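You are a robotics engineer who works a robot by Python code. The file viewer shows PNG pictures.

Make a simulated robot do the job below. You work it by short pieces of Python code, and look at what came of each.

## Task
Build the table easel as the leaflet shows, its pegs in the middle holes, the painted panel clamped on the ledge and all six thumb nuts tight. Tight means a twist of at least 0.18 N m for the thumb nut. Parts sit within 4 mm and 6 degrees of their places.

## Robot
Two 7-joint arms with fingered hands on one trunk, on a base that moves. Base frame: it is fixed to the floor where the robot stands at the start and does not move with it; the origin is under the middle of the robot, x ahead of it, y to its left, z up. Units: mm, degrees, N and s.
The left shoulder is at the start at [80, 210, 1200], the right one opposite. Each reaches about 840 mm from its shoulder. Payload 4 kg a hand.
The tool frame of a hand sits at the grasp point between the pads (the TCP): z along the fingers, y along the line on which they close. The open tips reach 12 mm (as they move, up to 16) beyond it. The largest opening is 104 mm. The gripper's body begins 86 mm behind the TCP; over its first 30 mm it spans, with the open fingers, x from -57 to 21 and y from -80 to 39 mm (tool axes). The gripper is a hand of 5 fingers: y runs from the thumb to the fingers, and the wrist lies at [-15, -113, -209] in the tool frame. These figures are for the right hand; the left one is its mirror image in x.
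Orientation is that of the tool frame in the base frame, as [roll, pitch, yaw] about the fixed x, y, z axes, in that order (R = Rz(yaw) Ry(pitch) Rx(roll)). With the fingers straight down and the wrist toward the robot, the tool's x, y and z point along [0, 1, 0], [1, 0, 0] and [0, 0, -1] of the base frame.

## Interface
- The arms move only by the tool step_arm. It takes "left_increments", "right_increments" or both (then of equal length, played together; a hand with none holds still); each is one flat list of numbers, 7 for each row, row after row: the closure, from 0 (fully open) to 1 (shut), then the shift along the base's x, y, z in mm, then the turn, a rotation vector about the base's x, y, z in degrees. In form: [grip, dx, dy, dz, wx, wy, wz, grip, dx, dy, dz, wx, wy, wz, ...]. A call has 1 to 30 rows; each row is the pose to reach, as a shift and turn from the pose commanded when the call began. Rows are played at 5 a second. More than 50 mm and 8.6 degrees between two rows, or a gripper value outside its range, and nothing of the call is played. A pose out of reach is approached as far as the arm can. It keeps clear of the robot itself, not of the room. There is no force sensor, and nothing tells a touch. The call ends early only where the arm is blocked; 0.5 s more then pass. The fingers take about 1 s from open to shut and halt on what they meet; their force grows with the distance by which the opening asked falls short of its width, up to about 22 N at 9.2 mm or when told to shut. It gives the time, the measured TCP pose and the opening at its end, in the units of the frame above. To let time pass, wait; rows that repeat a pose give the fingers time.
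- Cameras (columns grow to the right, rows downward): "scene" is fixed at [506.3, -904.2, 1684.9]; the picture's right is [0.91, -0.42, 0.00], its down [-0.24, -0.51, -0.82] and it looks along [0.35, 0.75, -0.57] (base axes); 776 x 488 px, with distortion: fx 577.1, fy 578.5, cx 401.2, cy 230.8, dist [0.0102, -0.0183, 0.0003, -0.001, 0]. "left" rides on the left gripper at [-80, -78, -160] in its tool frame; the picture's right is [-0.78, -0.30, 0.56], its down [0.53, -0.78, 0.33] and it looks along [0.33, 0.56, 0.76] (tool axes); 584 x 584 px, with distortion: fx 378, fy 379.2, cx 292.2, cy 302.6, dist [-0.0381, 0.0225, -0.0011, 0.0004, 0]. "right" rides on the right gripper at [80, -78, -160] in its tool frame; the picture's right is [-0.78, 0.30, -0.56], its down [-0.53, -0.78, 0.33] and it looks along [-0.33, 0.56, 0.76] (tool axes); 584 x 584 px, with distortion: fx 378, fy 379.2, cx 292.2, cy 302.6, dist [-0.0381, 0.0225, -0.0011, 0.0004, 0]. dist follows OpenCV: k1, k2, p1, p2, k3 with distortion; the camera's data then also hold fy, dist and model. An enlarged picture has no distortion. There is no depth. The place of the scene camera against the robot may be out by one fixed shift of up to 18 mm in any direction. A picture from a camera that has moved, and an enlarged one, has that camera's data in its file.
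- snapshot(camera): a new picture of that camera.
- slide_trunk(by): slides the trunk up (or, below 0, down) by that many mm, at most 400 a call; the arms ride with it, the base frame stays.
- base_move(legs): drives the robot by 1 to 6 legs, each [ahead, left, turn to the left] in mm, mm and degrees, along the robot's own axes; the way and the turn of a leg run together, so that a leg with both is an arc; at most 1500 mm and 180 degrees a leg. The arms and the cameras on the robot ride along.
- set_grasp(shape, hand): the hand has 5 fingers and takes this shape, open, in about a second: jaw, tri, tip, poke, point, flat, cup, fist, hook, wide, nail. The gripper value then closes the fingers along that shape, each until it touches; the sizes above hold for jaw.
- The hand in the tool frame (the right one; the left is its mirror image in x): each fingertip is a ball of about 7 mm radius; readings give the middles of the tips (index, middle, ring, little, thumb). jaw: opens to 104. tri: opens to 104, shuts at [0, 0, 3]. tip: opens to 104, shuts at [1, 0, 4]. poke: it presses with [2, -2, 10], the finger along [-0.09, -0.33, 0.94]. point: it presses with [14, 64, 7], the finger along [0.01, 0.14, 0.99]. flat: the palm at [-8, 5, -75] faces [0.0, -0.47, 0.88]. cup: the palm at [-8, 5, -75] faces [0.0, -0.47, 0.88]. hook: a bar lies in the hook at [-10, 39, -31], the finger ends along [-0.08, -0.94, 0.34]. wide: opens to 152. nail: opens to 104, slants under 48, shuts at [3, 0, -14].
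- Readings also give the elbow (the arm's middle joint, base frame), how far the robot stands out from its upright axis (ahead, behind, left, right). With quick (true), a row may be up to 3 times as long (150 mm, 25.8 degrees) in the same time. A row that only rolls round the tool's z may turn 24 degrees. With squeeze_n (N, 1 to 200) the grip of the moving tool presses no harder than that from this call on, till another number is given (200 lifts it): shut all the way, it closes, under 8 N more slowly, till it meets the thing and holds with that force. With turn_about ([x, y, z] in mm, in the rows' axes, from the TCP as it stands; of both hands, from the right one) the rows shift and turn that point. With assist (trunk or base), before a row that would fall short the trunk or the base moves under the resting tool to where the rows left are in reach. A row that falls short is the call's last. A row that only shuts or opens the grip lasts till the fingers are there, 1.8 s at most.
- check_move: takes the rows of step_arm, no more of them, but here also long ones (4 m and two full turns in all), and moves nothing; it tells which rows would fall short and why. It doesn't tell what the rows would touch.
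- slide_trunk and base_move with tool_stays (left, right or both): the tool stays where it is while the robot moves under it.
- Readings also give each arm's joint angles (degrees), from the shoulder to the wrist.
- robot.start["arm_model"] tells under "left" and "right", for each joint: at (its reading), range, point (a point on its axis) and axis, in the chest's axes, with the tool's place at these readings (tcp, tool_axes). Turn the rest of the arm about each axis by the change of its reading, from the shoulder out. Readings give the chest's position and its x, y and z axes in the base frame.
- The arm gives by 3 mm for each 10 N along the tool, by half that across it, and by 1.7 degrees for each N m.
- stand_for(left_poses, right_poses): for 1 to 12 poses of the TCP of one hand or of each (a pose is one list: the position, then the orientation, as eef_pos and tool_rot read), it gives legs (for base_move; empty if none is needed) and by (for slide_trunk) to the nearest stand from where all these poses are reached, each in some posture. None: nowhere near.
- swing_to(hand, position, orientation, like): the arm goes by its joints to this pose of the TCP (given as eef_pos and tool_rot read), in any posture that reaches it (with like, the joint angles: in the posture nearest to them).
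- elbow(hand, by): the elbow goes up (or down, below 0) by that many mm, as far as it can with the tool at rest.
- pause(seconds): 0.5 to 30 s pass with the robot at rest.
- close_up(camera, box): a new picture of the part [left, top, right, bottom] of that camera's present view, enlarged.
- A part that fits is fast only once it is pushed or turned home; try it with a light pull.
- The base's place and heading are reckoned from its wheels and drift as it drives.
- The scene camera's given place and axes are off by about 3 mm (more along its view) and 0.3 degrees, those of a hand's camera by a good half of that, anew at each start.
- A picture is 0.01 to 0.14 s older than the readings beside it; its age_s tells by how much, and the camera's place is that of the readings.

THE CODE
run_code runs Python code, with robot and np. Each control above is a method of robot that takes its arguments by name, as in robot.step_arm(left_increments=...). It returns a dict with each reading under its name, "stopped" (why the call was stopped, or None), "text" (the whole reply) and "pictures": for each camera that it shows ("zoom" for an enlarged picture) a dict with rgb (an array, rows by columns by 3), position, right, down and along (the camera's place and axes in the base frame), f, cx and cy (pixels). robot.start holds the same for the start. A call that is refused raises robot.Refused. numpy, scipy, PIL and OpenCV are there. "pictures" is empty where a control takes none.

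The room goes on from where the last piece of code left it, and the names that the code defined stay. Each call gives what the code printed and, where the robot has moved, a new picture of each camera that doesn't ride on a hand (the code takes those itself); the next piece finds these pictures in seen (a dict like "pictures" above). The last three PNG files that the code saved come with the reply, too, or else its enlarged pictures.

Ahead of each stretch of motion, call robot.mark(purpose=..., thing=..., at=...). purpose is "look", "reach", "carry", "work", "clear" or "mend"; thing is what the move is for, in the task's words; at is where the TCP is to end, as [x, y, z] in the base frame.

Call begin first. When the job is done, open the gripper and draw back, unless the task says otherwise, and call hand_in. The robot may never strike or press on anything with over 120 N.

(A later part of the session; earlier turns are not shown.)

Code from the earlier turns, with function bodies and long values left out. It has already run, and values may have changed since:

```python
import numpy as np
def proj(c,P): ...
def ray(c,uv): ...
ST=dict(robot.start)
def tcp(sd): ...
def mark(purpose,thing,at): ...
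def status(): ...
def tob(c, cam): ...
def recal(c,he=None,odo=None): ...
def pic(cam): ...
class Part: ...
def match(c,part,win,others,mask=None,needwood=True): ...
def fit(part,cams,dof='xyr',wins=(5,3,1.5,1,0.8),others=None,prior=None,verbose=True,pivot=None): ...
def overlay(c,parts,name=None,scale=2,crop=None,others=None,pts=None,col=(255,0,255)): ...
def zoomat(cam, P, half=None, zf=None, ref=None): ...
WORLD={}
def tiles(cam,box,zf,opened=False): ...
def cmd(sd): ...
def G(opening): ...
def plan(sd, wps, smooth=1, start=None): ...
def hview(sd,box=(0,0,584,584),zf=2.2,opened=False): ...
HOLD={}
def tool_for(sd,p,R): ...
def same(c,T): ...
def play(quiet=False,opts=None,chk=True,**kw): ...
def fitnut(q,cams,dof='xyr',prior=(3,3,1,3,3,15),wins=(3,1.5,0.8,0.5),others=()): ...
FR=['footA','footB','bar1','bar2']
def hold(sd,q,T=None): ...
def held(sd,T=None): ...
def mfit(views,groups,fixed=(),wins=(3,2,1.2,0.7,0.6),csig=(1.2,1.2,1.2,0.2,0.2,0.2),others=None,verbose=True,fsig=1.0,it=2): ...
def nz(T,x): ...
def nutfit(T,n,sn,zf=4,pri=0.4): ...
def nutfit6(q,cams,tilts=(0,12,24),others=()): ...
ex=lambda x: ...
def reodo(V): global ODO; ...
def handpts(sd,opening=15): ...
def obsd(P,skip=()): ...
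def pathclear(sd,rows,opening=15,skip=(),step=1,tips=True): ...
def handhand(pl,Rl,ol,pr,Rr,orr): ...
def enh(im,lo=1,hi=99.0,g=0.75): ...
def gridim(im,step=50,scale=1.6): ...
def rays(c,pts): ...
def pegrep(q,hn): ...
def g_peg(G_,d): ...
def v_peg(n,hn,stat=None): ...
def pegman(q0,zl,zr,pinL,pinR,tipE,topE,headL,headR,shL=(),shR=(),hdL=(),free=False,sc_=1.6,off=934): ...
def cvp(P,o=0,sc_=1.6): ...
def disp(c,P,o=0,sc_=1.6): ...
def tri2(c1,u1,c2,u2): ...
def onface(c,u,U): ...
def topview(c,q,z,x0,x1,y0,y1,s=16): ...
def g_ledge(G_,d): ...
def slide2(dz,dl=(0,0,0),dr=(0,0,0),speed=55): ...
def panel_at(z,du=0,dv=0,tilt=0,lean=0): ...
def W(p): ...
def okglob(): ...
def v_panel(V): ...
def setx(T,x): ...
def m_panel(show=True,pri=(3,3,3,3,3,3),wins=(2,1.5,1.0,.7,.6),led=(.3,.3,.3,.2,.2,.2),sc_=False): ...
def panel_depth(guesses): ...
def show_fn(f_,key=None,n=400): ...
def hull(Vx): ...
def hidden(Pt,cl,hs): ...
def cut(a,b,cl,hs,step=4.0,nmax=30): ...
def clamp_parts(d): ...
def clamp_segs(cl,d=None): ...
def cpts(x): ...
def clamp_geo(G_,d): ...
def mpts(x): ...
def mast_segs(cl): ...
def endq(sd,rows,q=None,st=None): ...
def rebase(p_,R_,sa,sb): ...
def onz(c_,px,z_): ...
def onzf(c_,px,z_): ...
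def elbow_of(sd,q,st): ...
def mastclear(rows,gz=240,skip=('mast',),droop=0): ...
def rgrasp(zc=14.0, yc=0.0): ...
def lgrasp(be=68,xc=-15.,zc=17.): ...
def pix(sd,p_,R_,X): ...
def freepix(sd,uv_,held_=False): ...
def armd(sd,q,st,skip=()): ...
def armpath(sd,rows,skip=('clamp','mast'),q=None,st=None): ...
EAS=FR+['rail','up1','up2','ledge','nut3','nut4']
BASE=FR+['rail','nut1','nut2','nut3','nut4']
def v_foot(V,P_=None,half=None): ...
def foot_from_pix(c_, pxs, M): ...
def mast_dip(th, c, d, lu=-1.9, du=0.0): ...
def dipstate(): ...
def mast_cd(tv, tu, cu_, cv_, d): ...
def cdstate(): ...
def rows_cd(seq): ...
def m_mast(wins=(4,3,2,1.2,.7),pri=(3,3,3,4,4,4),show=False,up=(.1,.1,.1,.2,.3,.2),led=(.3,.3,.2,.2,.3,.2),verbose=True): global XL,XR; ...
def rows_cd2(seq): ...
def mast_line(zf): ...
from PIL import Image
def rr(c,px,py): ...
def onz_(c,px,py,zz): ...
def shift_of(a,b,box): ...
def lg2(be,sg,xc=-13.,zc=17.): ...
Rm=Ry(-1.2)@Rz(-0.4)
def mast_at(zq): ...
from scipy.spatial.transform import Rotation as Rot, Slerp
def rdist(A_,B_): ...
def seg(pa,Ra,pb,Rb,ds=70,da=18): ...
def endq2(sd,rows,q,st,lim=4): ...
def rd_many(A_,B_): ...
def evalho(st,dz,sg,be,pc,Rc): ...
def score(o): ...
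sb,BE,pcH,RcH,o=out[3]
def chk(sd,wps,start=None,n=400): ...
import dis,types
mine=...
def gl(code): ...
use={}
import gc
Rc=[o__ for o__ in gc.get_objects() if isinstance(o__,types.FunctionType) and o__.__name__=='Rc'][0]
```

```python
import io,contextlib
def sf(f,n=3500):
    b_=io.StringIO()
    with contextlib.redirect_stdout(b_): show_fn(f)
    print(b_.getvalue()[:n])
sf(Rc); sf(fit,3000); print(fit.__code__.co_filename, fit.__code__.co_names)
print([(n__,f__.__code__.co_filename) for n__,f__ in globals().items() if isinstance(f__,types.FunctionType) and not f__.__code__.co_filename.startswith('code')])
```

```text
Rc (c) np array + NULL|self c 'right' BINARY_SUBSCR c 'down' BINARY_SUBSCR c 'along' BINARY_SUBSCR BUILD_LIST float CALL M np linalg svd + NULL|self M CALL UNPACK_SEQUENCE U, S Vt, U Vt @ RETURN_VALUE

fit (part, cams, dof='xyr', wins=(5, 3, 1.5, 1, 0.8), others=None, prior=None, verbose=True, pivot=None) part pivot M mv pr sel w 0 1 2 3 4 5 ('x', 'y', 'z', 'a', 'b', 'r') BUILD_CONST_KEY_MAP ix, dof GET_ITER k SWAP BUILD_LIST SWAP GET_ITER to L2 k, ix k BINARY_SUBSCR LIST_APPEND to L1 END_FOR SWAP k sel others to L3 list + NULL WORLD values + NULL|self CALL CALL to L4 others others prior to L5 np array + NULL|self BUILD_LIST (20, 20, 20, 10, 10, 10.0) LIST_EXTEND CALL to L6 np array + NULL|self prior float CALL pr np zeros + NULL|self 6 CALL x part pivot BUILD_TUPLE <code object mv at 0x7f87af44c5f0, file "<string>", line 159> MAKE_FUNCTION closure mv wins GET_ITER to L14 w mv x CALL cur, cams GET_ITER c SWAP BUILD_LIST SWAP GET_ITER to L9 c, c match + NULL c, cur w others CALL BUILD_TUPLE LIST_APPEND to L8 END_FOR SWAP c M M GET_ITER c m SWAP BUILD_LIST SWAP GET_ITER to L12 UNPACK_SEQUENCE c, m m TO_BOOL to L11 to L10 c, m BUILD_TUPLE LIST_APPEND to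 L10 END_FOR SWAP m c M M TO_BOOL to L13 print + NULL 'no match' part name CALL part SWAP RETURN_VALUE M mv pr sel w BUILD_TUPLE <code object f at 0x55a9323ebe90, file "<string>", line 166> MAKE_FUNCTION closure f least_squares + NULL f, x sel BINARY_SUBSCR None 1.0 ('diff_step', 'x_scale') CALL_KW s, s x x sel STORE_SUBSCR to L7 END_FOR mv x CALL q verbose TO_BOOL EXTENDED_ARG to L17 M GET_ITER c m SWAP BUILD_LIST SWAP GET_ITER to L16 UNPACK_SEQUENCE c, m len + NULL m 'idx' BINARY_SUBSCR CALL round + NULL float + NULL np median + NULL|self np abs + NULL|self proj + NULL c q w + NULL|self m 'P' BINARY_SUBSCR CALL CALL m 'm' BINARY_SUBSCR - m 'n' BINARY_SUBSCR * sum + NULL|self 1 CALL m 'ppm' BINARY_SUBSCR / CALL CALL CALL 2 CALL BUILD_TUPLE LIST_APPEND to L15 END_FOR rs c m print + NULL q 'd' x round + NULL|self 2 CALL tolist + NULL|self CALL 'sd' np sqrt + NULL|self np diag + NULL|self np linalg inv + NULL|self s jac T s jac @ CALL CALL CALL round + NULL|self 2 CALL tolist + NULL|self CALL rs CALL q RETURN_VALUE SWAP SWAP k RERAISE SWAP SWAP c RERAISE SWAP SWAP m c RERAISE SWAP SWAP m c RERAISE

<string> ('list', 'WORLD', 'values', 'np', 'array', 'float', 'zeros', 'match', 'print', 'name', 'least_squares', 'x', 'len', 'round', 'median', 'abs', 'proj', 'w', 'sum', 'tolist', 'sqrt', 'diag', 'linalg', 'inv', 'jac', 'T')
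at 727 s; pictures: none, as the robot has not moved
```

```python
def score(cams,parts,others):
    t_=0
    for c in cams:
        for q in parts:
            m=match(c,q,0.5,list(others))
            if m:
                d=np.abs(((proj(c,q.w(m['P']))-m['m'])*m['n']).sum(1)/m['ppm'])
                t_+=np.exp(-(d/0.25)**2).sum()
    return float(t_)
mine+=['f__','ff','o__','n__','nn','use','fs','chk','TLv','TRv','cl_','sf']
use={}
for n__,f__ in list(globals().items()):
    if isinstance(f__,types.FunctionType) and f__.__code__.co_filename=='<string>':
        for g__ in gl(f__.__code__)&set(mine): use.setdefault(g__,[]).append(n__)
print(use)
cl_=held('right')
TLv=hview('left',opened=True); TRv=hview('right')
overlay(pic('left'),[cl_],'a.png',scale=1.5)
overlay(pic('right'),[cl_],'b.png',scale=1.5)
```

```text
{'score': ['localize']}
at 727 s; pictures: a.png, b.png
```

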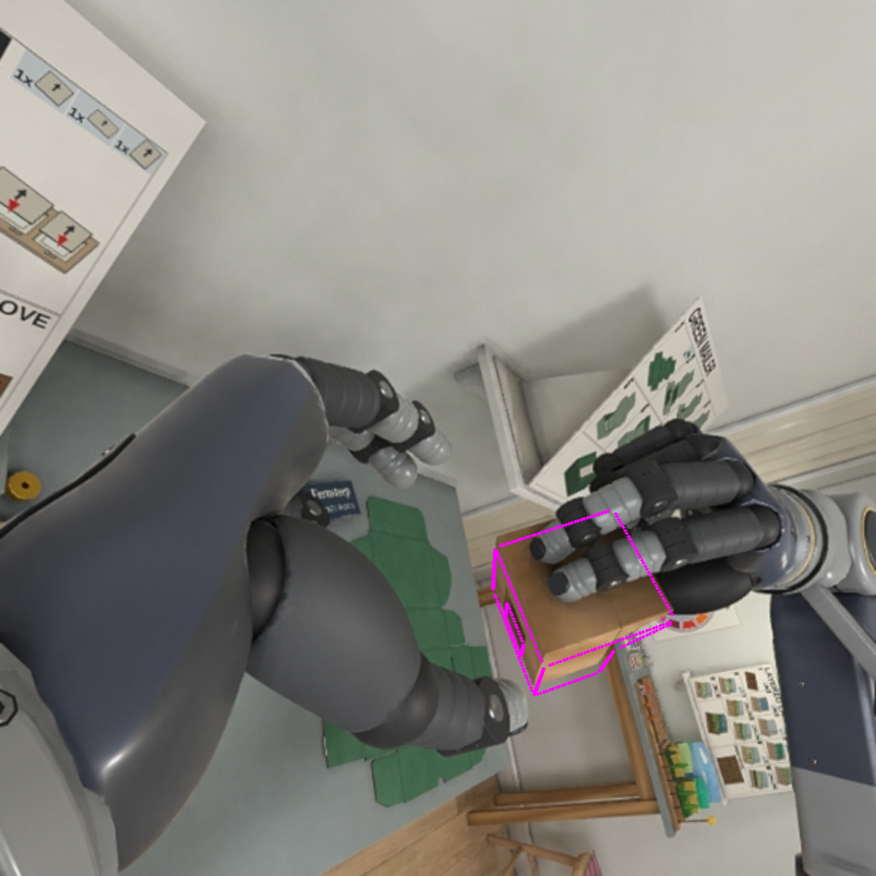

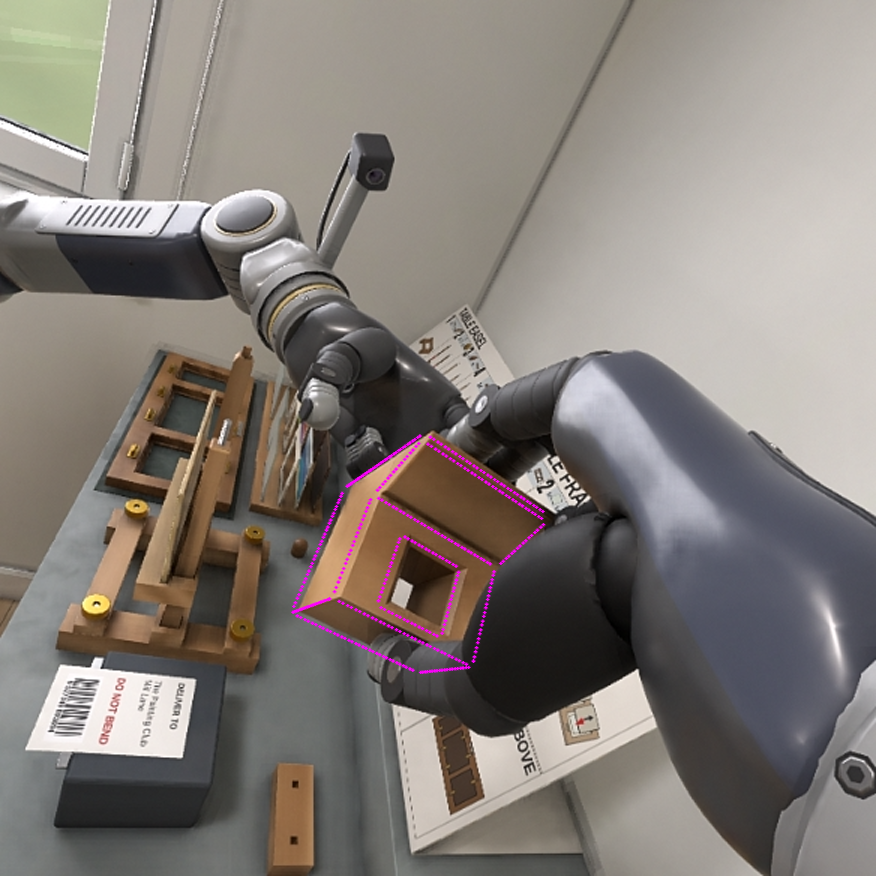

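```python
cl0=held('right').copy()
pl_read,Rl_read=tcp('left'); pr_read,Rr_read=tcp('right')
ph,Rh=HOLD['right'][2],HOLD['right'][3]
q_=Part('clamp','clamp',pr_read+Rr_read@ph,R=Rr_read@Rh)
zR=zoomat('right',q_.w([-8,0,8]),zf=2.6)
qR_=fit(q_,[zR],'xyzabr',(3,2,1.2,0.7,0.5),[],(3,3,3,3,3,3))
hold('right',qR_)
zL=zoomat('left',q_.w([-15,0,8]),zf=3.2)
bestq=None
for dx in (-6,0,6):
  for dz_ in (-4,0,4):
    q0=qR_.copy(); q0.p=q0.p+np.array([dx,0,dz_])
    q1=fit(q0,[zL],'xyz',(4,2.5,1.5,0.8),[],(6,6,6,1,1,1),False)
    q1=fit(q1,[zL],'xyzabr',(1.2,0.7,0.5),[],(2,2,2,0.7,0.7,0.7),False)
    s_=score([zL],[q1],[])
    print(dx,dz_,round(s_),(q1.p-qR_.p).round(1))
    if bestq is None or s_>bestq[0]: bestq=(s_,q1)
qL_=bestq[1]
overlay(zL,[qL_],'a.png',scale=1.5,others=[]); overlay(zR,[qR_],'b.png',scale=1.5,others=[])
```

```text
clamp p=[881.93, -141.06, 1266.84] yaw=-105.89 zaxis=[-0.129, 0.531, -0.838] d [-2.21, -2.04, 0.65, 0.51, -0.1, -0.01] sd [0.06, 0.12, 0.09, 0.13, 0.09, 0.1] [(163, 0.09)]
  in hand [4.72, -11.42, -9.21] [-0.1, 0.4, -91.7] tcp [888.4, -127.4, 1263.6] cmd off [4.2, 1.0, 1.2]
-6 -4 32 [-7.3 13.8  3. ]
-6 0 43 [-4.7 -1.3 -0.6]
-6 4 44 [-7.  -0.8 -0. ]
0 -4 116 [ 1.7  0.8 -0.9]
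0 0 116 [ 1.7  0.8 -0.9]
0 4 47 [ 2.5 -2.   3.5]
6 -4 116 [ 1.7  0.8 -0.9]
6 0 116 [ 1.7  0.8 -0.9]
6 4 49 [  1.7 -16.1  -3.8]
at 727 s; pictures: a.png, b.png
```

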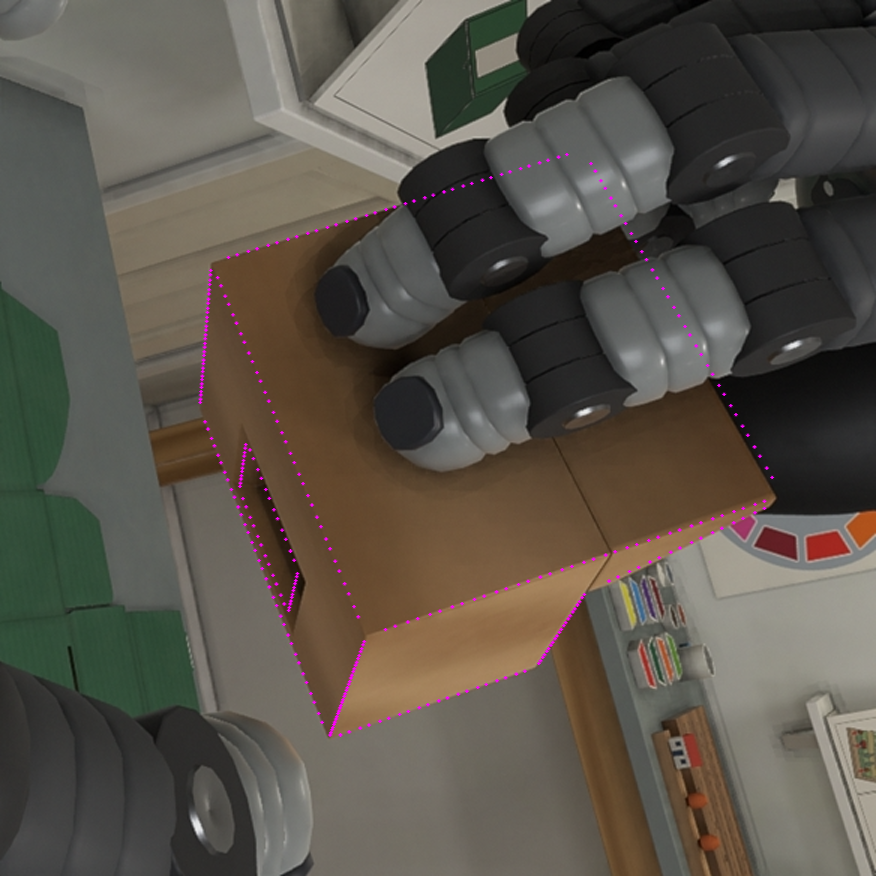

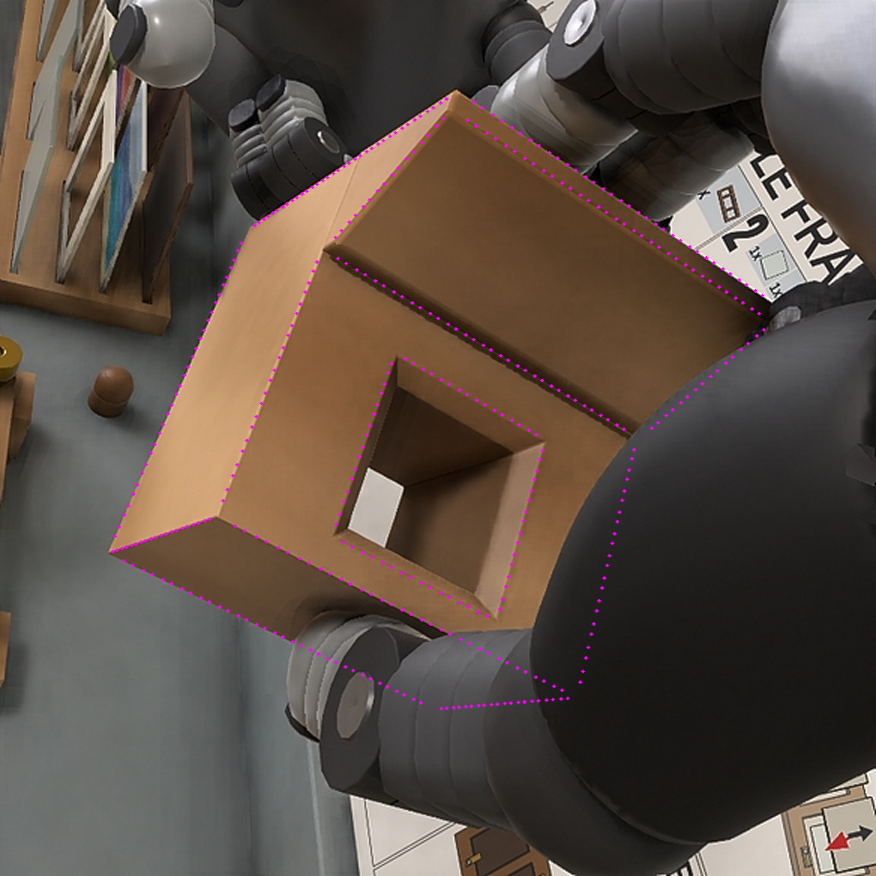

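```python
plc,Rlc=lg2(BE,-1,xc=-9.5,zc=19.0)
pT,RT=qL_.p+qL_.R@plc,qL_.R@Rlc
pc_,Rc_=cmd('left')
Dq=RT@Rl_read.T
pG=pc_+(pT-pl_read); RG=Dq@Rc_
print(pG,rdist(RG,Rc_),(pG-pc_)@Rc_)
print([handhand(pT-d*RT[:,2],RT,o_,pr_read,Rr_read,50) for d,o_ in ((0,52),(0,78),(20,78),(40,78))])
mark('reach','clamp block',pG)
rows=plan('left',[(pG-30*RG[:,2],RG,G(76),110,30),(pG,RG,G(72),70,30)])
r=play(left=rows)
zL=zoomat('left',qL_.w([-15,0,8]),zf=2.4)
pl_read,Rl_read=tcp('left')
q1=fit(qL_,[zL],'xyzabr',(3,2,1.2,0.7,0.5),[],(3,3,3,1,1,1))
print('clamp in left tool',(Rl_read.T@(q1.p-pl_read)).round(1),'want',(-Rlc.T@plc).round(1),rdist(q1.R@Rlc,Rl_read))
overlay(zL,[q1],'a.png',scale=1.5,others=[])
Image.fromarray(zoomat('right',qR_.w([-8,0,8]),zf=2.0)['rgb']).resize((876,876)).save('b.png')
```

```text
[ 880.   -119.9  1254.37] 1.3801213162820565 [ 0.13 -1.76 69.81]
[18.9, 29.6, 22.7, 25.8]
left at [887.5, -117.5, 1256.1] off [7.5, 2.4, 1.7] [0.13, -0.38, 0.37] open 70.3 q [-9, 28, -23, 88, 56, -41, 61] t 728.6
clamp p=[881.47, -139.56, 1266.61] yaw=-107.02 zaxis=[-0.118, 0.516, -0.848] d [-2.21, 0.71, 0.7, -1.36, 0.17, -0.75] sd [0.05, 0.17, 0.1, 0.07, 0.07, 0.1] [(138, 0.09)]
clamp in left tool [-9.1 -5.2 22.9] want [-11.1  -1.5  21.6] 1.847345881456734
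at 729 s; pictures: scene, a.png, b.png
```

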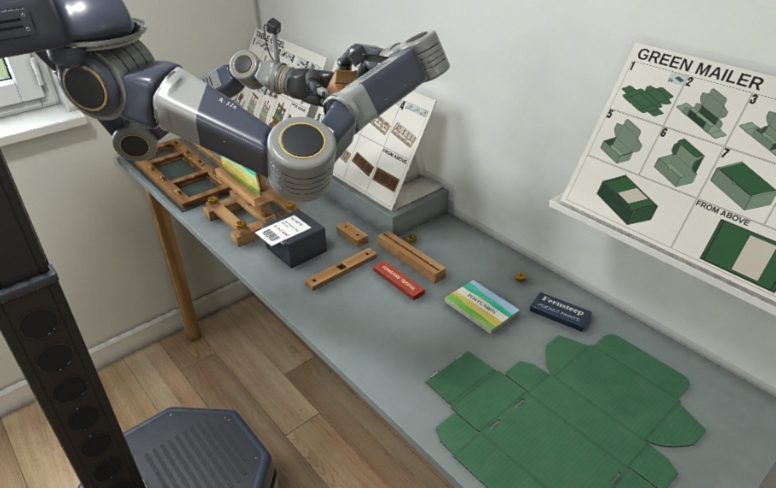

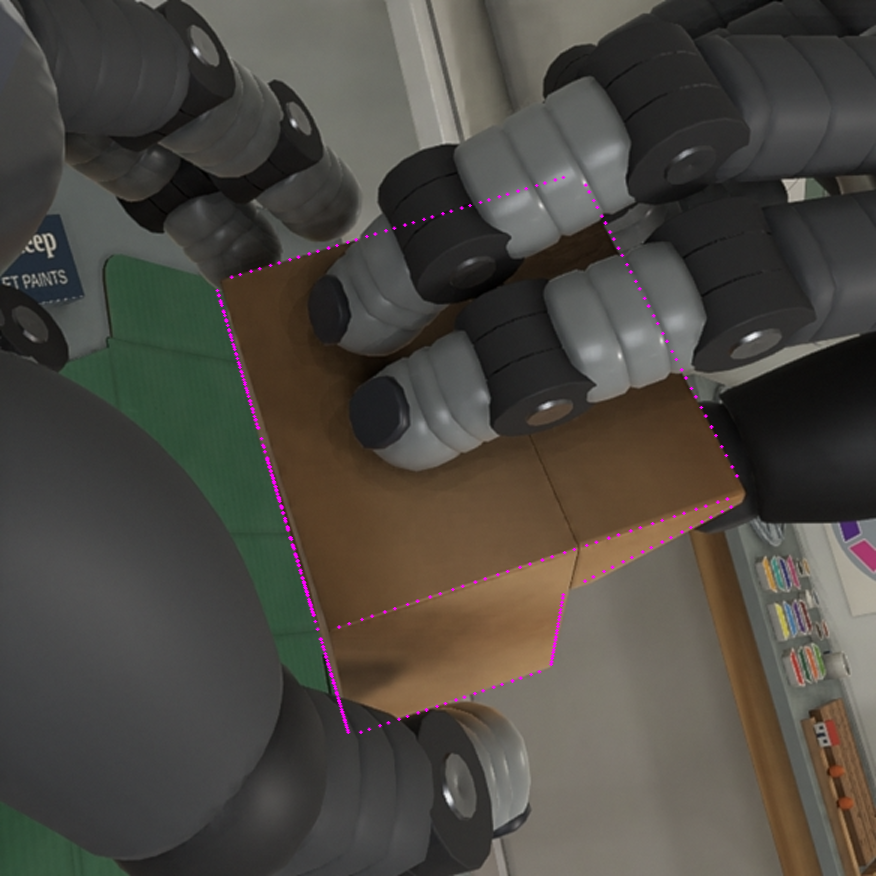

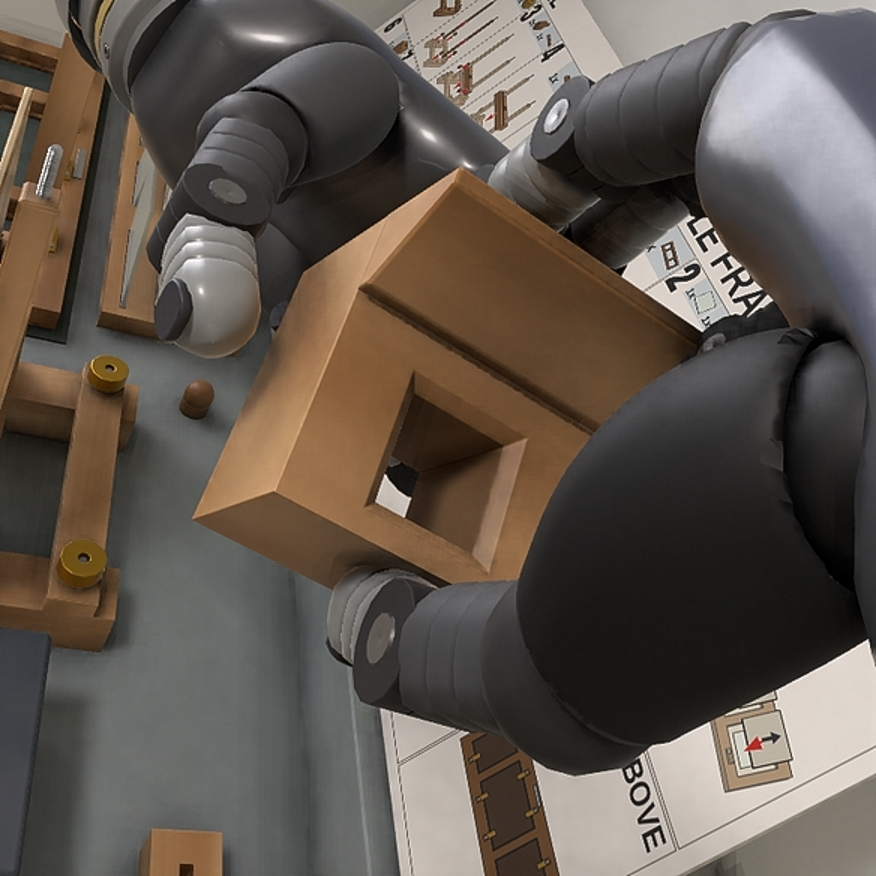

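```python
pc_,Rc_=cmd('left')
Rn=Rot.from_rotvec(0.7*Rot.from_matrix(q1.R@Rlc@Rl_read.T).as_rotvec()).as_matrix()@Rc_
pn=pc_+Rc_@np.array([1.8,-3.2,1.0])
rows=[(pc_+(pn-pc_)*0.6,Rn,G(68)),(pn,Rn,G(64)),(pn,Rn,G(60)),(pn,Rn,1.0)]
r=play(left=rows,opts=dict(squeeze_n=12))
zL=zoomat('left',q1.w([-15,0,8]),zf=2.4)
pl_read,Rl_read=tcp('left')
q2=fit(q1,[zL],'xyzabr',(3,2,1.2,0.7,0.5),[],(3,3,3,1,1,1))
print('clamp in left tool',(Rl_read.T@(q2.p-pl_read)).round(1),'want',(-Rlc.T@plc).round(1),rdist(q2.R@Rlc,Rl_read))
overlay(zL,[q2],'a.png',scale=1.5,others=[])
Image.fromarray(zoomat('right',qR_.w([-8,0,8]),zf=2.0)['rgb']).resize((876,876)).save('b.png')
print(ST['left_fingertips'] if 'left_fingertips' in ST else [k for k in ST if 'left' in k])
```

```text
left at [883.4, -118.5, 1255.4] off [7.1, 1.9, 2.0] [0.22, -0.15, 0.06] open 47.2 q [-9, 28, -23, 87, 59, -41, 59] t 730.6
clamp p=[880.7, -138.4, 1266.81] yaw=-106.60 zaxis=[-0.118, 0.503, -0.856] d [-0.77, 1.17, 0.2, -0.86, -0.09, 0.25] sd [0.12, 0.17, 0.1, 0.08, 0.1, 0.19] [(114, 0.09)]
clamp in left tool [-10.5  -2.1  20.5] want [-11.1  -1.5  21.6] 1.458998785953388
[[-9.4, 32.3, 4.0], [7.2, 32.0, 3.9], [24.5, -7.1, -57.0], [35.6, -9.0, -63.1], [-0.1, -30.8, 3.2]]
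at 731 s; pictures: scene, a.png, b.png
```

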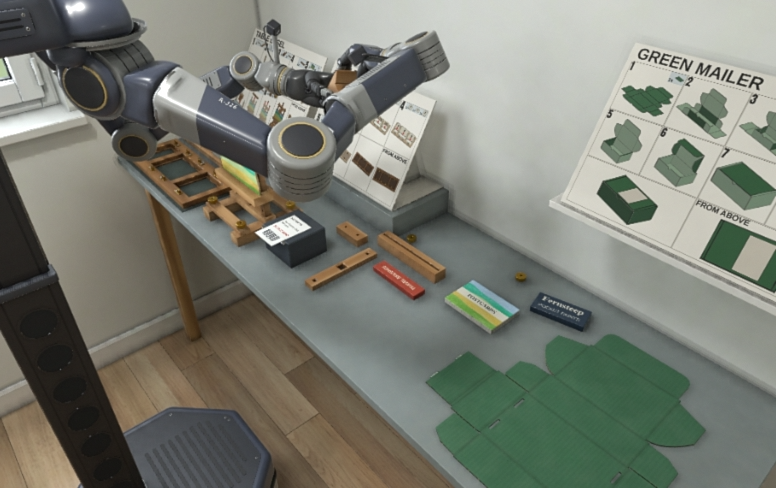

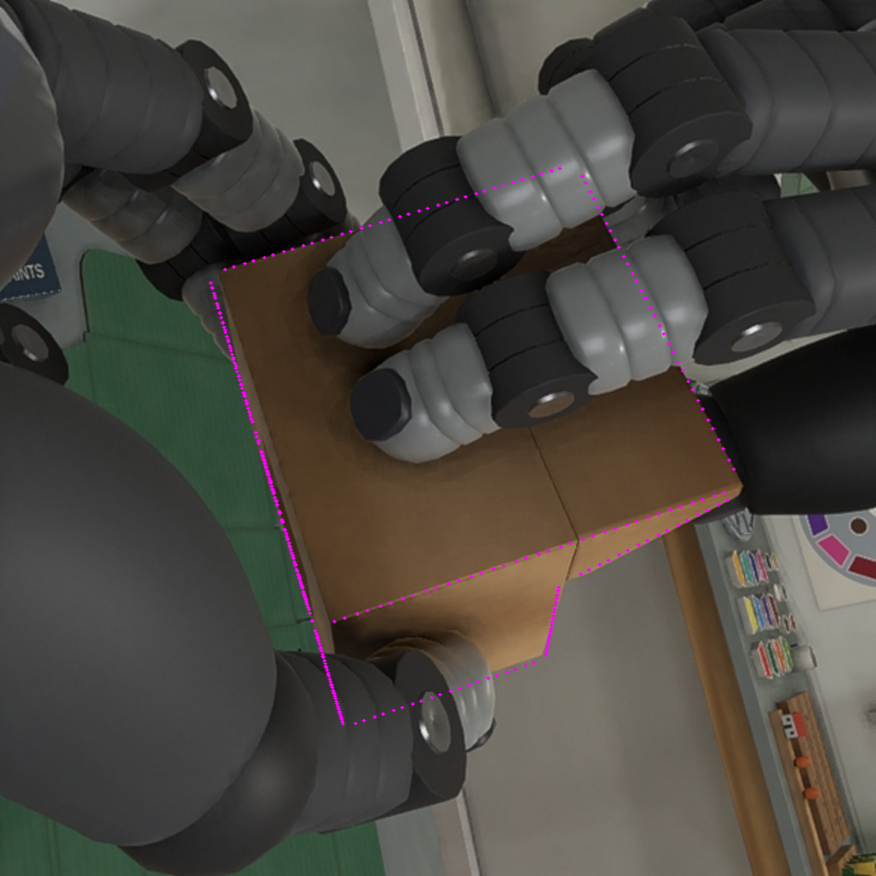

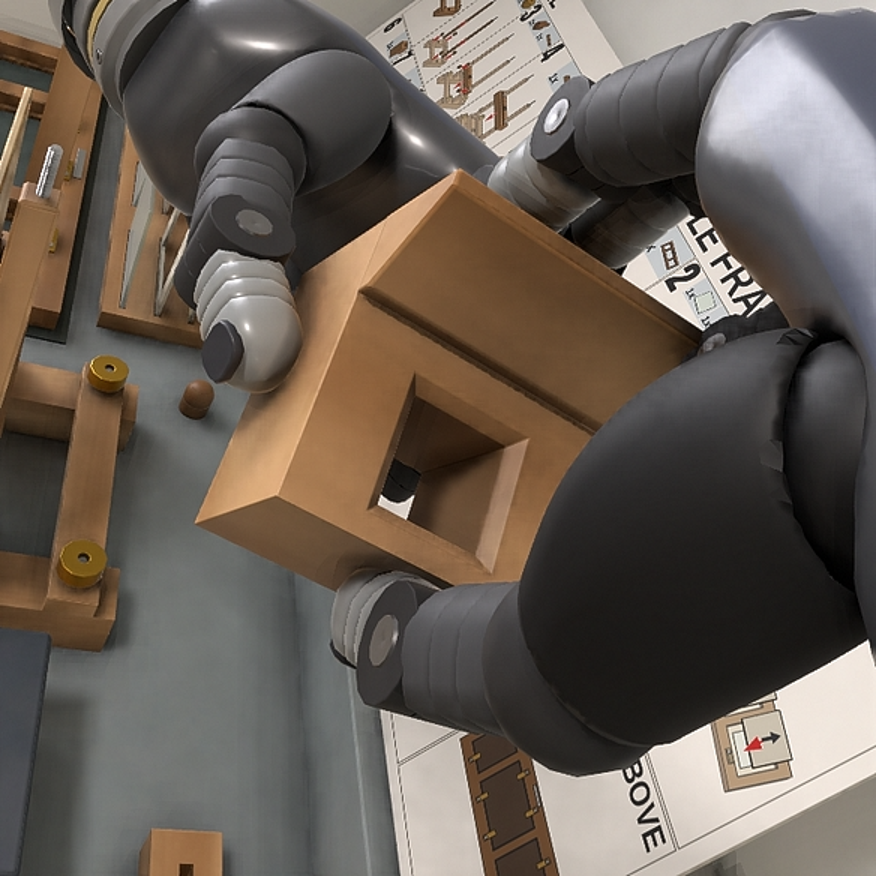

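```python
pc_,Rc_=cmd('right')
mark('clear','clamp block',pc_-55*Rc_[:,2])
r=play(right=[(pc_,Rc_,G(68))])
rows=plan('right',[(pc_-55*Rc_[:,2],Rc_,G(68),110,30)])
r=play(right=rows)
HOLD.pop('right',None)
zL=zoomat('left',q2.w([-15,0,8]),zf=2.4)
q3=fit(q2,[zL],'xyzabr',(3,2,1.2,0.7,0.5),[],(3,3,3,2,2,2))
hold('left',q3)
zR=zoomat('right',q3.w([-8,0,8]),zf=3.0)
q4=fit(q3,[zR],'xyzabr',(4,3,2,1.2,0.7,0.5),[],(4,4,4,2,2,2))
overlay(zL,[q3],'a.png',scale=1.5,others=[]);overlay(zR,[q4],'b.png',scale=1.5,others=[])
```

```text
right at [888.5, -127.5, 1263.7] off [4.4, 0.9, 1.3] [0.22, 0.16, -0.23] open 68.2 q [55, 74, -69, 68, 133, -84, -59] t 732.1
right at [894.6, -157.5, 1309.7] off [3.6, 0.1, 1.3] [0.41, 0.13, -0.18] open 68.2 q [54, 80, -66, 61, 136, -90, -58] t 733.3
clamp p=[880.09, -138.55, 1266.46] yaw=-106.54 zaxis=[-0.131, 0.501, -0.855] d [-0.61, -0.16, -0.35, -0.07, 0.65, 0.37] sd [0.1, 0.14, 0.08, 0.08, 0.1, 0.17] [(126, 0.1)]
  in hand [-10.21, -2.52, 20.63] [179.5, -59.6, 0.3] tcp [883.3, -118.6, 1255.2] cmd off [7.0, 1.8, 1.8]
clamp p=[881.75, -141.23, 1267.27] yaw=-106.00 zaxis=[-0.136, 0.527, -0.839] d [1.66, -2.68, 0.81, 1.84, -0.13, 0.76] sd [0.05, 0.11, 0.1, 0.09, 0.09, 0.09] [(191, 0.06)]
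at 733 s; pictures: scene, a.png, b.png
```

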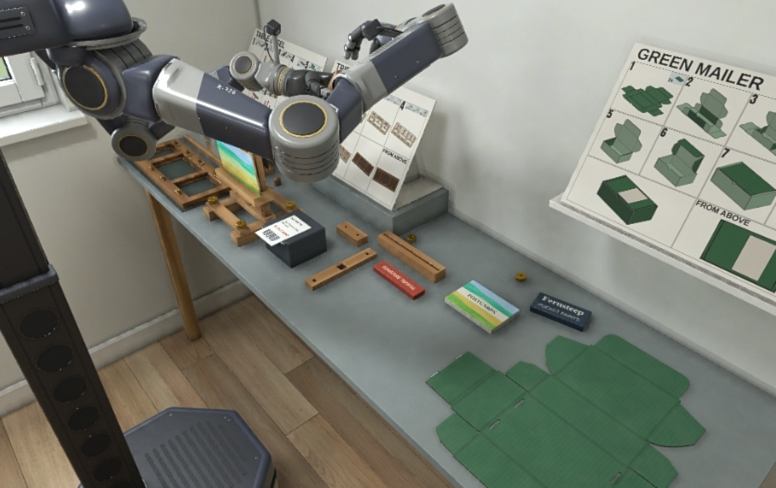

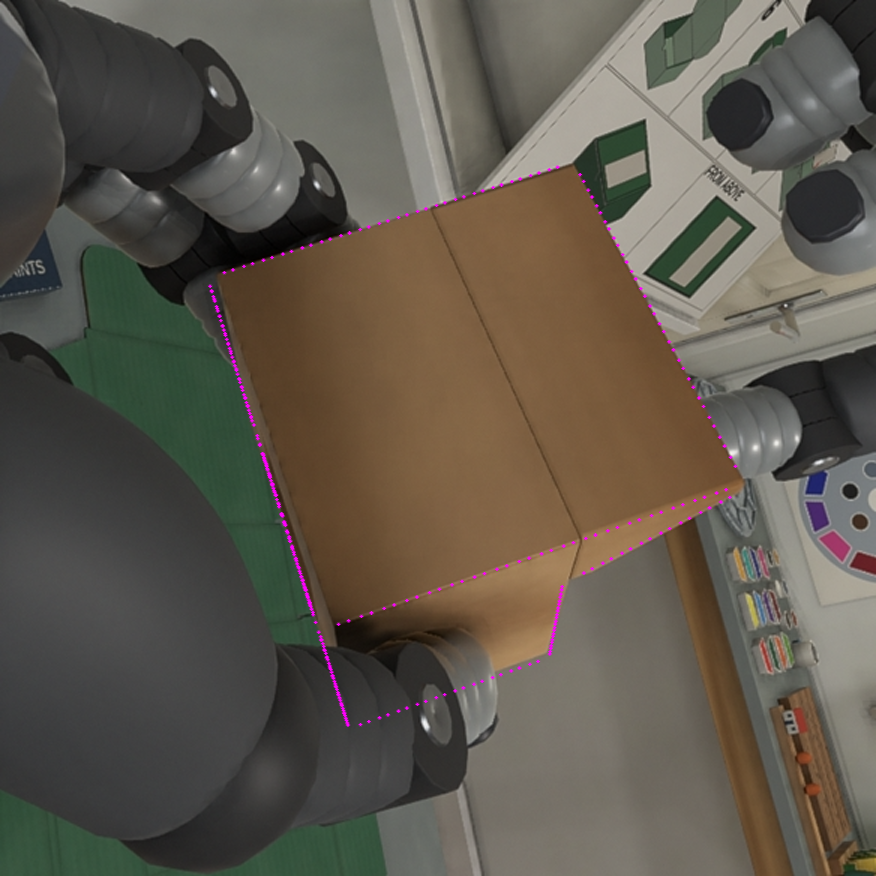

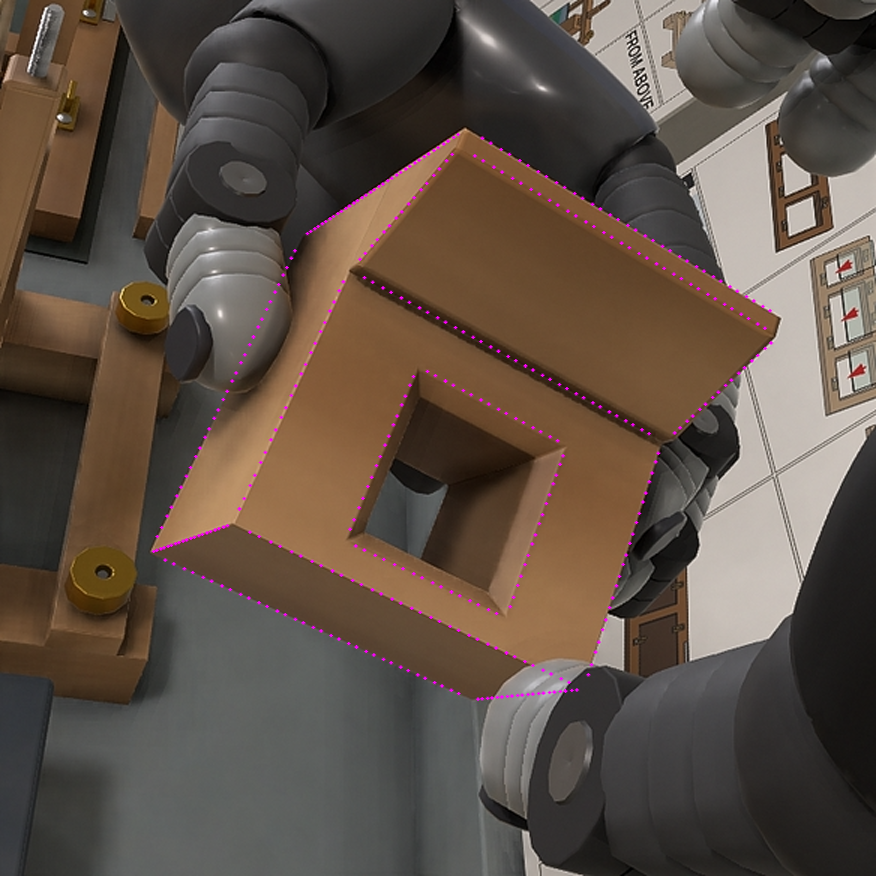

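```python
Rmix=Rot.from_rotvec(0.75*Rot.from_matrix(q4.R@q3.R.T).as_rotvec()).as_matrix()@q3.R
q5=Part('clamp','clamp',q3.p.copy(),R=Rmix)
q5=fit(q5,[zL],'xyz',(1.5,1,0.6),[],(1,1,1,1,1,1))
hold('left',q5)
def ltool(zq,d=np.zeros(3)): 
    return tool_for('left',mast_at(zq)-d,Rm)
print(ltool(1160))
for d_ in ([0,0,0],[-40,0,0],[-75,0,0],[0,100,0],[-40,100,0],[-75,100,0],[-40,200,0],[-75,200,0],[-120,100,0]):
    d_=np.array(d_,float)
    hv,Rv=ltool(1160,d_); fv,_=ltool(1034,d_)
    print(d_,end=' ')
    _=chk('left',[(hv+np.array([0,-25,30]),Rv,1,220,38),(hv,Rv,1,100,38),(fv,Rv,1,200,38),(fv+np.array([-60,0,38]),Rv,1,200,38)],n=170)
```

```text
clamp p=[880.86, -140.34, 1265.59] yaw=-106.13 zaxis=[-0.135, 0.52, -0.843] d [0.76, -1.79, -0.87, 0.0, 0.0, 0.0] sd [0.05, 0.15, 0.08] [(142, 0.21)]
  in hand [-9.55, -1.3, 22.24] [177.8, -58.4, 1.6] tcp [883.3, -118.6, 1255.2] cmd off [7.0, 1.8, 1.8]
(array([ 801.25,  259.5 , 1179.46]), array([[ 0.51,  0.01,  0.86],
       [-0.01, -1.  ,  0.01],
       [ 0.86, -0.01, -0.51]]))
[0. 0. 0.] 30 1 every row is in reach
[-40.   0.   0.] 30 1 every row is in reach
[-75.   0.   0.] 30 1 every row is in reach
[  0. 100.   0.] 30 1 every row is in reach
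[-40. 100.   0.] 30 1 every row is in reach
[-75. 100.   0.] 30 1 every row is in reach
[-40. 200.   0.] 30 1 every row is in reach
[-75. 200.   0.] 30 1 every row is in reach
[-120.  100.    0.] 30 1 every row is in reach
at 733 s; pictures: scene
```

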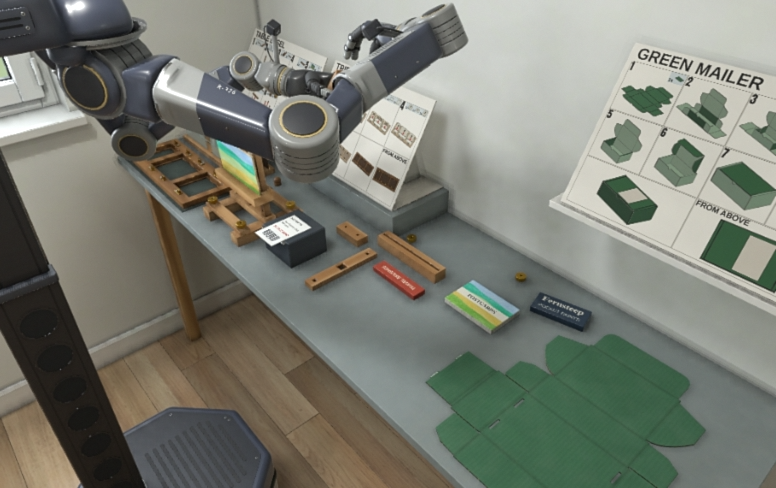

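```python
hv,Rv=ltool(1162)
offL=np.array([5.,1.5,0.5])
wps=[(hv-offL+np.array([0,-25,30]),Rv,1,220,38),(hv-offL,Rv,1,100,38)]
rows=chk('left',wps)
print(pathclear('left',rows,52,skip=('clamp',)))
print(armpath('left',rows,skip=('clamp',)))
prr,Rrr=tcp('right')
print([handhand(p_,R_,52,prr,Rrr,68) for p_,R_,g_ in rows[:8]])
# clamp corner clearance to easel and right hand
cc=np.array([[x,y,z_] for x in (-33.6,16) for y in (-26,26) for z_ in (0,32)]+[[-33.6,-26,-23],[-33.6,26,-23],[-33.6,0,-23]])
HP=handpts('right',68); HPw=HP[:,:3]@Rrr.T+prr
o_=[]
for p_,R_,g_ in rows:
    Pw=(cc@HOLD['left'][3].T+HOLD['left'][2])@R_.T+p_+offL
    d_=obsd(Pw,skip=('clamp',)); o_.append((round(min(v_.min() for v_ in d_.values())),round((np.linalg.norm(Pw[:,None]-HPw[None],axis=2)-HP[:,3]).min())))
print(o_)
```

```text
26 1 every row is in reach
[(115.2, 'up1'), (117.1, 'up1'), (122.1, 'up1'), (129.3, 'up1'), (138.2, 'up1'), (142.5, 'mast'), (145.5, 'up1'), (148.5, 'up1'), (153.0, 'up1'), (157.7, 'up1'), (145.6, 'up1'), (134.7, 'up1'), (123.5, 'up1'), (111.9, 'up1'), (101.7, 'up1'), (93.9, 'up1'), (88.9, 'up1'), (87.2, 'up1'), (87.8, 'up1'), (79.6, 'mast'), (74.0, 'mast'), (71.6, 'mast'), (72.2, 'mast'), (64.9, 'mast'), (52.2, 'mast'), (43.1, 'mast')]
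[(90, 'up1'), (92, 'up1'), (94, 'mast'), (93, 'mast'), (95, 'mast'), (98, 'mast'), (103, 'mast'), (107, 'mast'), (113, 'mast'), (119, 'mast'), (125, 'mast'), (132, 'mast'), (139, 'mast'), (147, 'mast'), (155, 'mast'), (164, 'mast'), (171, 'mast'), (173, 'mast'), (174, 'mast'), (175, 'mast'), (175, 'mast'), (176, 'mast'), (176, 'mast'), (172, 'mast'), (164, 'mast'), (160, 'mast')]
[55.8, 57.6, 62.4, 69.3, 77.5, 86.5, 96.1, 105.9]
[(303, 23), (288, 27), (274, 34), (259, 43), (245, 55), (231, 68), (213, 82), (195, 97), (178, 113), (161, 130), (146, 146), (132, 164), (119, 181), (109, 199), (96, 218), (84, 236), (75, 254), (70, 271), (70, 286), (72, 299), (63, 313), (52, 326), (46, 340), (39, 355), (29, 371), (26, 379)]
at 733 s; pictures: scene
```

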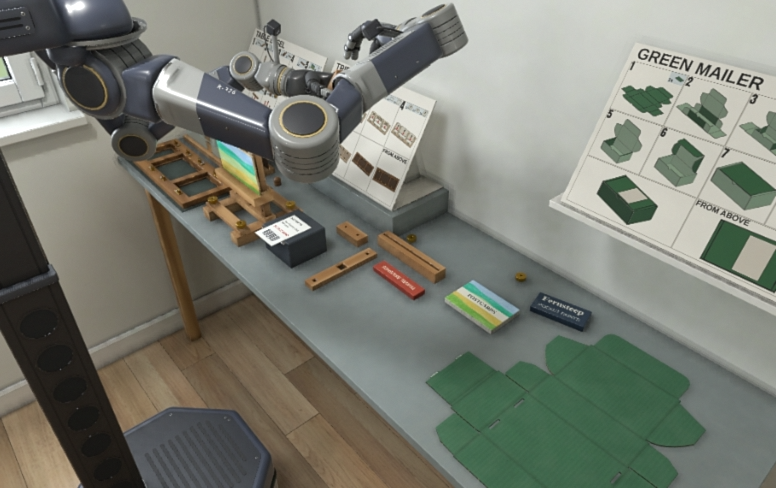

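```python
mark('carry','clamp block',hv)
r=play(left=rows,opts=dict(squeeze_n=12))
status()
cl_=held('left',None); 
pl_read,Rl_read=tcp('left')
cl_=Part('clamp','clamp',pl_read+Rl_read@HOLD['left'][2],R=Rl_read@HOLD['left'][3]); WORLD['clamp']=cl_
EZ=[WORLD[n] for n in ('mast','up1','up2','panel','ledge','clamp')]
overlay(pic('left'),EZ,'a.png',scale=1.6)
overlay(zoomat('right',np.array([816,261,1110.]),zf=3.5),EZ,'b.png',scale=1.6)
```

```text
left at [804.4, 258.7, 1183.3] off [8.2, 0.7, 2.3] [0.11, 0.03, -0.18] open 45.6 q [58, -1, -28, 130, 58, -91, -119] t 739.6
left [ 804.38  258.71 1183.3 ] rot [ 47.21 -45.68 -81.24] open 45.6 tri q [58, -1, -28, 130, 58, -91, -119] elb [436.0, 261.0, 1104.0]
right [ 895.23 -157.95 1309.5 ] rot [ 32.62 -15.31  74.19] open 68.2 tri q [54, 80, -66, 61, 136, -90, -58] elb [615.0, -392.0, 1338.0]
stand [ 374.98   61.84    0.05 1399.6 ] t 739.6
at 740 s; pictures: scene, a.png, b.png
```

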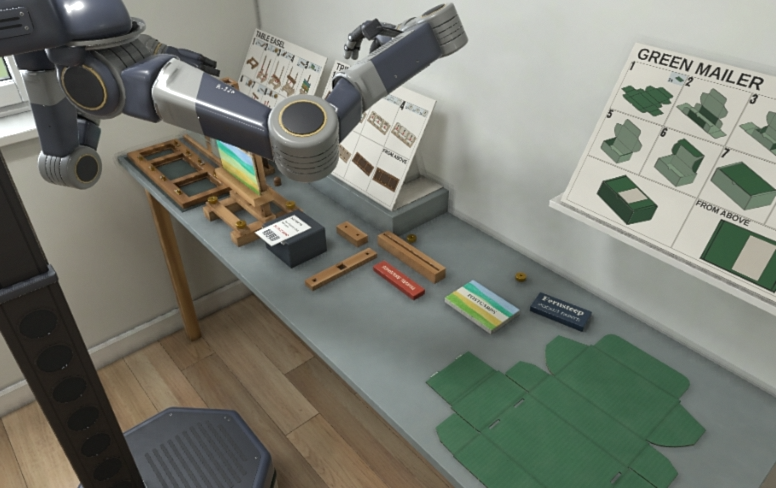

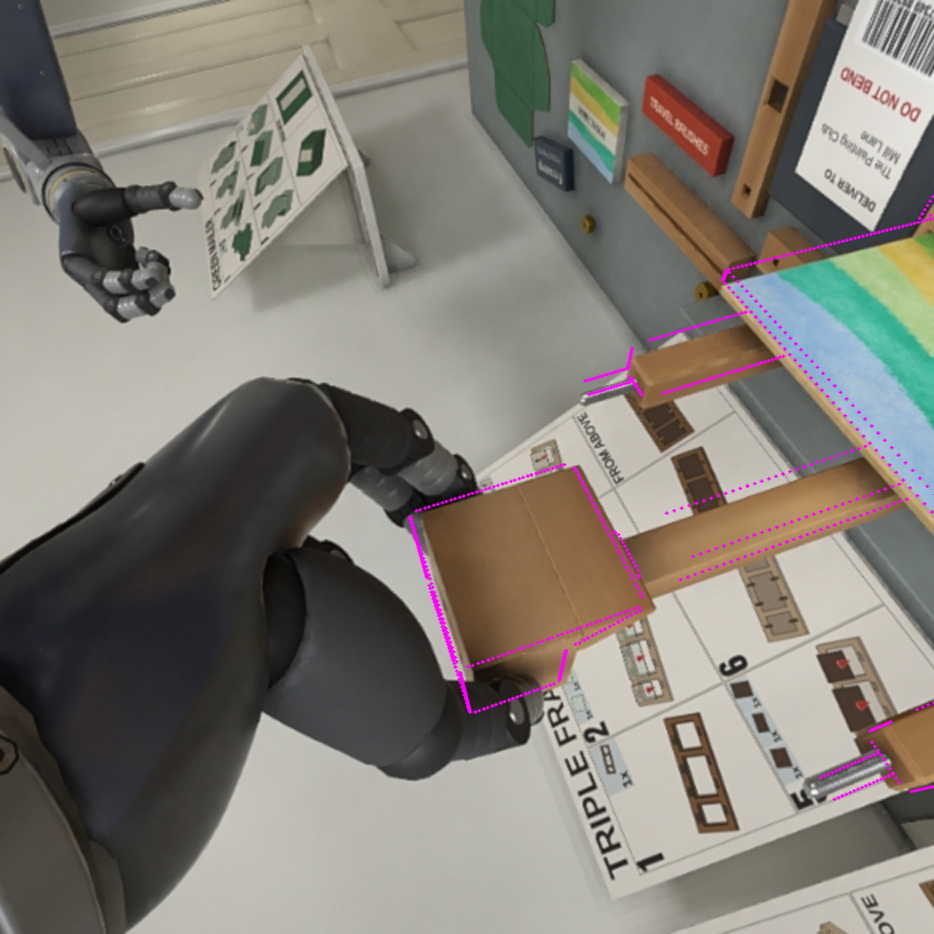

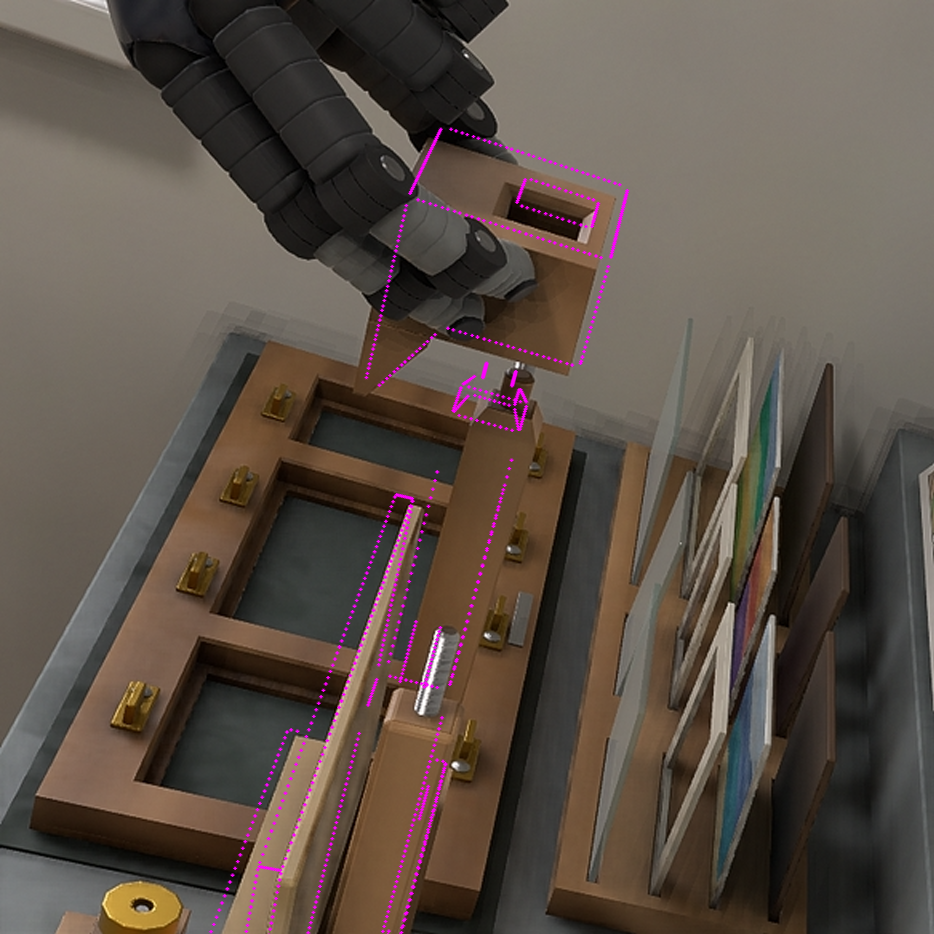

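```python
sf(mfit,1500); sf(tiles,900); sf(same,500); sf(nz,500); print(FR,BASE,EAS)
```

```text
mfit (views, groups, fixed=(), wins=(3, 2, 1.2, 0.7, 0.6), csig=(1.2, 1.2, 1.2, 0.2, 0.2, 0.2), others=None, verbose=True, fsig=1.0, it=2) base gi m nv piv groups GET_ITER g SWAP BUILD_LIST SWAP GET_ITER to L6 g isinstance + NULL g 0 BINARY_SUBSCR str CALL TO_BOOL to L2 g 0 BINARY_SUBSCR BUILD_LIST to L3 list + NULL g 0 BINARY_SUBSCR CALL np array + NULL|self g 1 BINARY_SUBSCR float CALL len + NULL g CALL 2 bool(>) to L4 np array + NULL|self g 2 BINARY_SUBSCR float CALL to L5 None BUILD_TUPLE LIST_APPEND to L1 END_FOR groups g groups GET_ITER g n SWAP BUILD_MAP SWAP GET_ITER to L10 g, g 0 BINARY_SUBSCR GET_ITER GET_ITER to L9 n, n WORLD n BINARY_SUBSCR copy + NULL|self CALL MAP_ADD to L8 END_FOR to L7 END_FOR SWAP n g base base update + NULL|self fixed GET_ITER n SWAP BUILD_MAP SWAP GET_ITER to L12 n, n WORLD n BINARY_SUBSCR MAP_ADD to L11 END_FOR SWAP n CALL groups GET_ITER g n SWAP BUILD_LIST SWAP GET_ITER to L18 g, g 2 BINARY_SUBSCR to L14 g 2 BINARY_SUBSCR to L17 np mean + NULL|self g 0 BINARY_SUBSCR GET_ITER n SWAP BUILD_LIST SWAP GET_ITER to L16 n base n BINARY_SUBSCR p LIST_APPEND to L15 END_FOR SWAP n 0 CALL LIST_APPEND to L13 END_FOR SWAP n g piv enumerate + NULL groups CALL GET_ITER i g n SWAP BUILD_MAP SWAP GET_ITER to L22 UNPACK_SEQUENCE i, g g 0 BINARY_SUBSCR GET_ITER GET_ITER to L21 n, n i MAP_ADD to L20 END_FOR to L19 END_FOR SWAP n g i gi len + NULL views CALL nv np zeros + NULL|self nv len + NULL groups CALL + 6 BUILD_TUPLE CALL X np zeros_like + NULL|self X 
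tiles (cam, box, zf, opened=False) mosaic + NULL cam, box zf CALL GET_ITER c SWAP BUILD_LIST SWAP GET_ITER to L2 c addmask + NULL tob + NULL c, cam CALL opened CALL LIST_APPEND to L1 END_FOR SWAP c RETURN_VALUE SWAP SWAP c RERAISE

same (c, T) 'x' T 0 BINARY_SUBSCR CONTAINS_OP to L1 withnoise + NULL c, T 0 BINARY_SUBSCR 'x' BINARY_SUBSCR CALL RETURN_VALUE c RETURN_VALUE

nz (T, x) T GET_ITER c SWAP BUILD_LIST SWAP GET_ITER to L2 c withnoise + NULL c np array + NULL|self x float CALL CALL LIST_APPEND to L1 END_FOR o_ c o_ GET_ITER to L4 c np array + NULL|self x float CALL c 'x' STORE_SUBSCR to L3 END_FOR o_ RETURN_VALUE SWAP SWAP c RERAISE

['footA', 'footB', 'bar1', 'bar2'] ['footA', 'footB', 'bar1', 'bar2', 'rail', 'nut1', 'nut2', 'nut3', 'nut4'] ['footA', 'footB', 'bar1', 'bar2', 'rail', 'up1', 'up2', 'ledge', 'nut3', 'nut4']
at 740 s; pictures: none, as the robot has not moved
```

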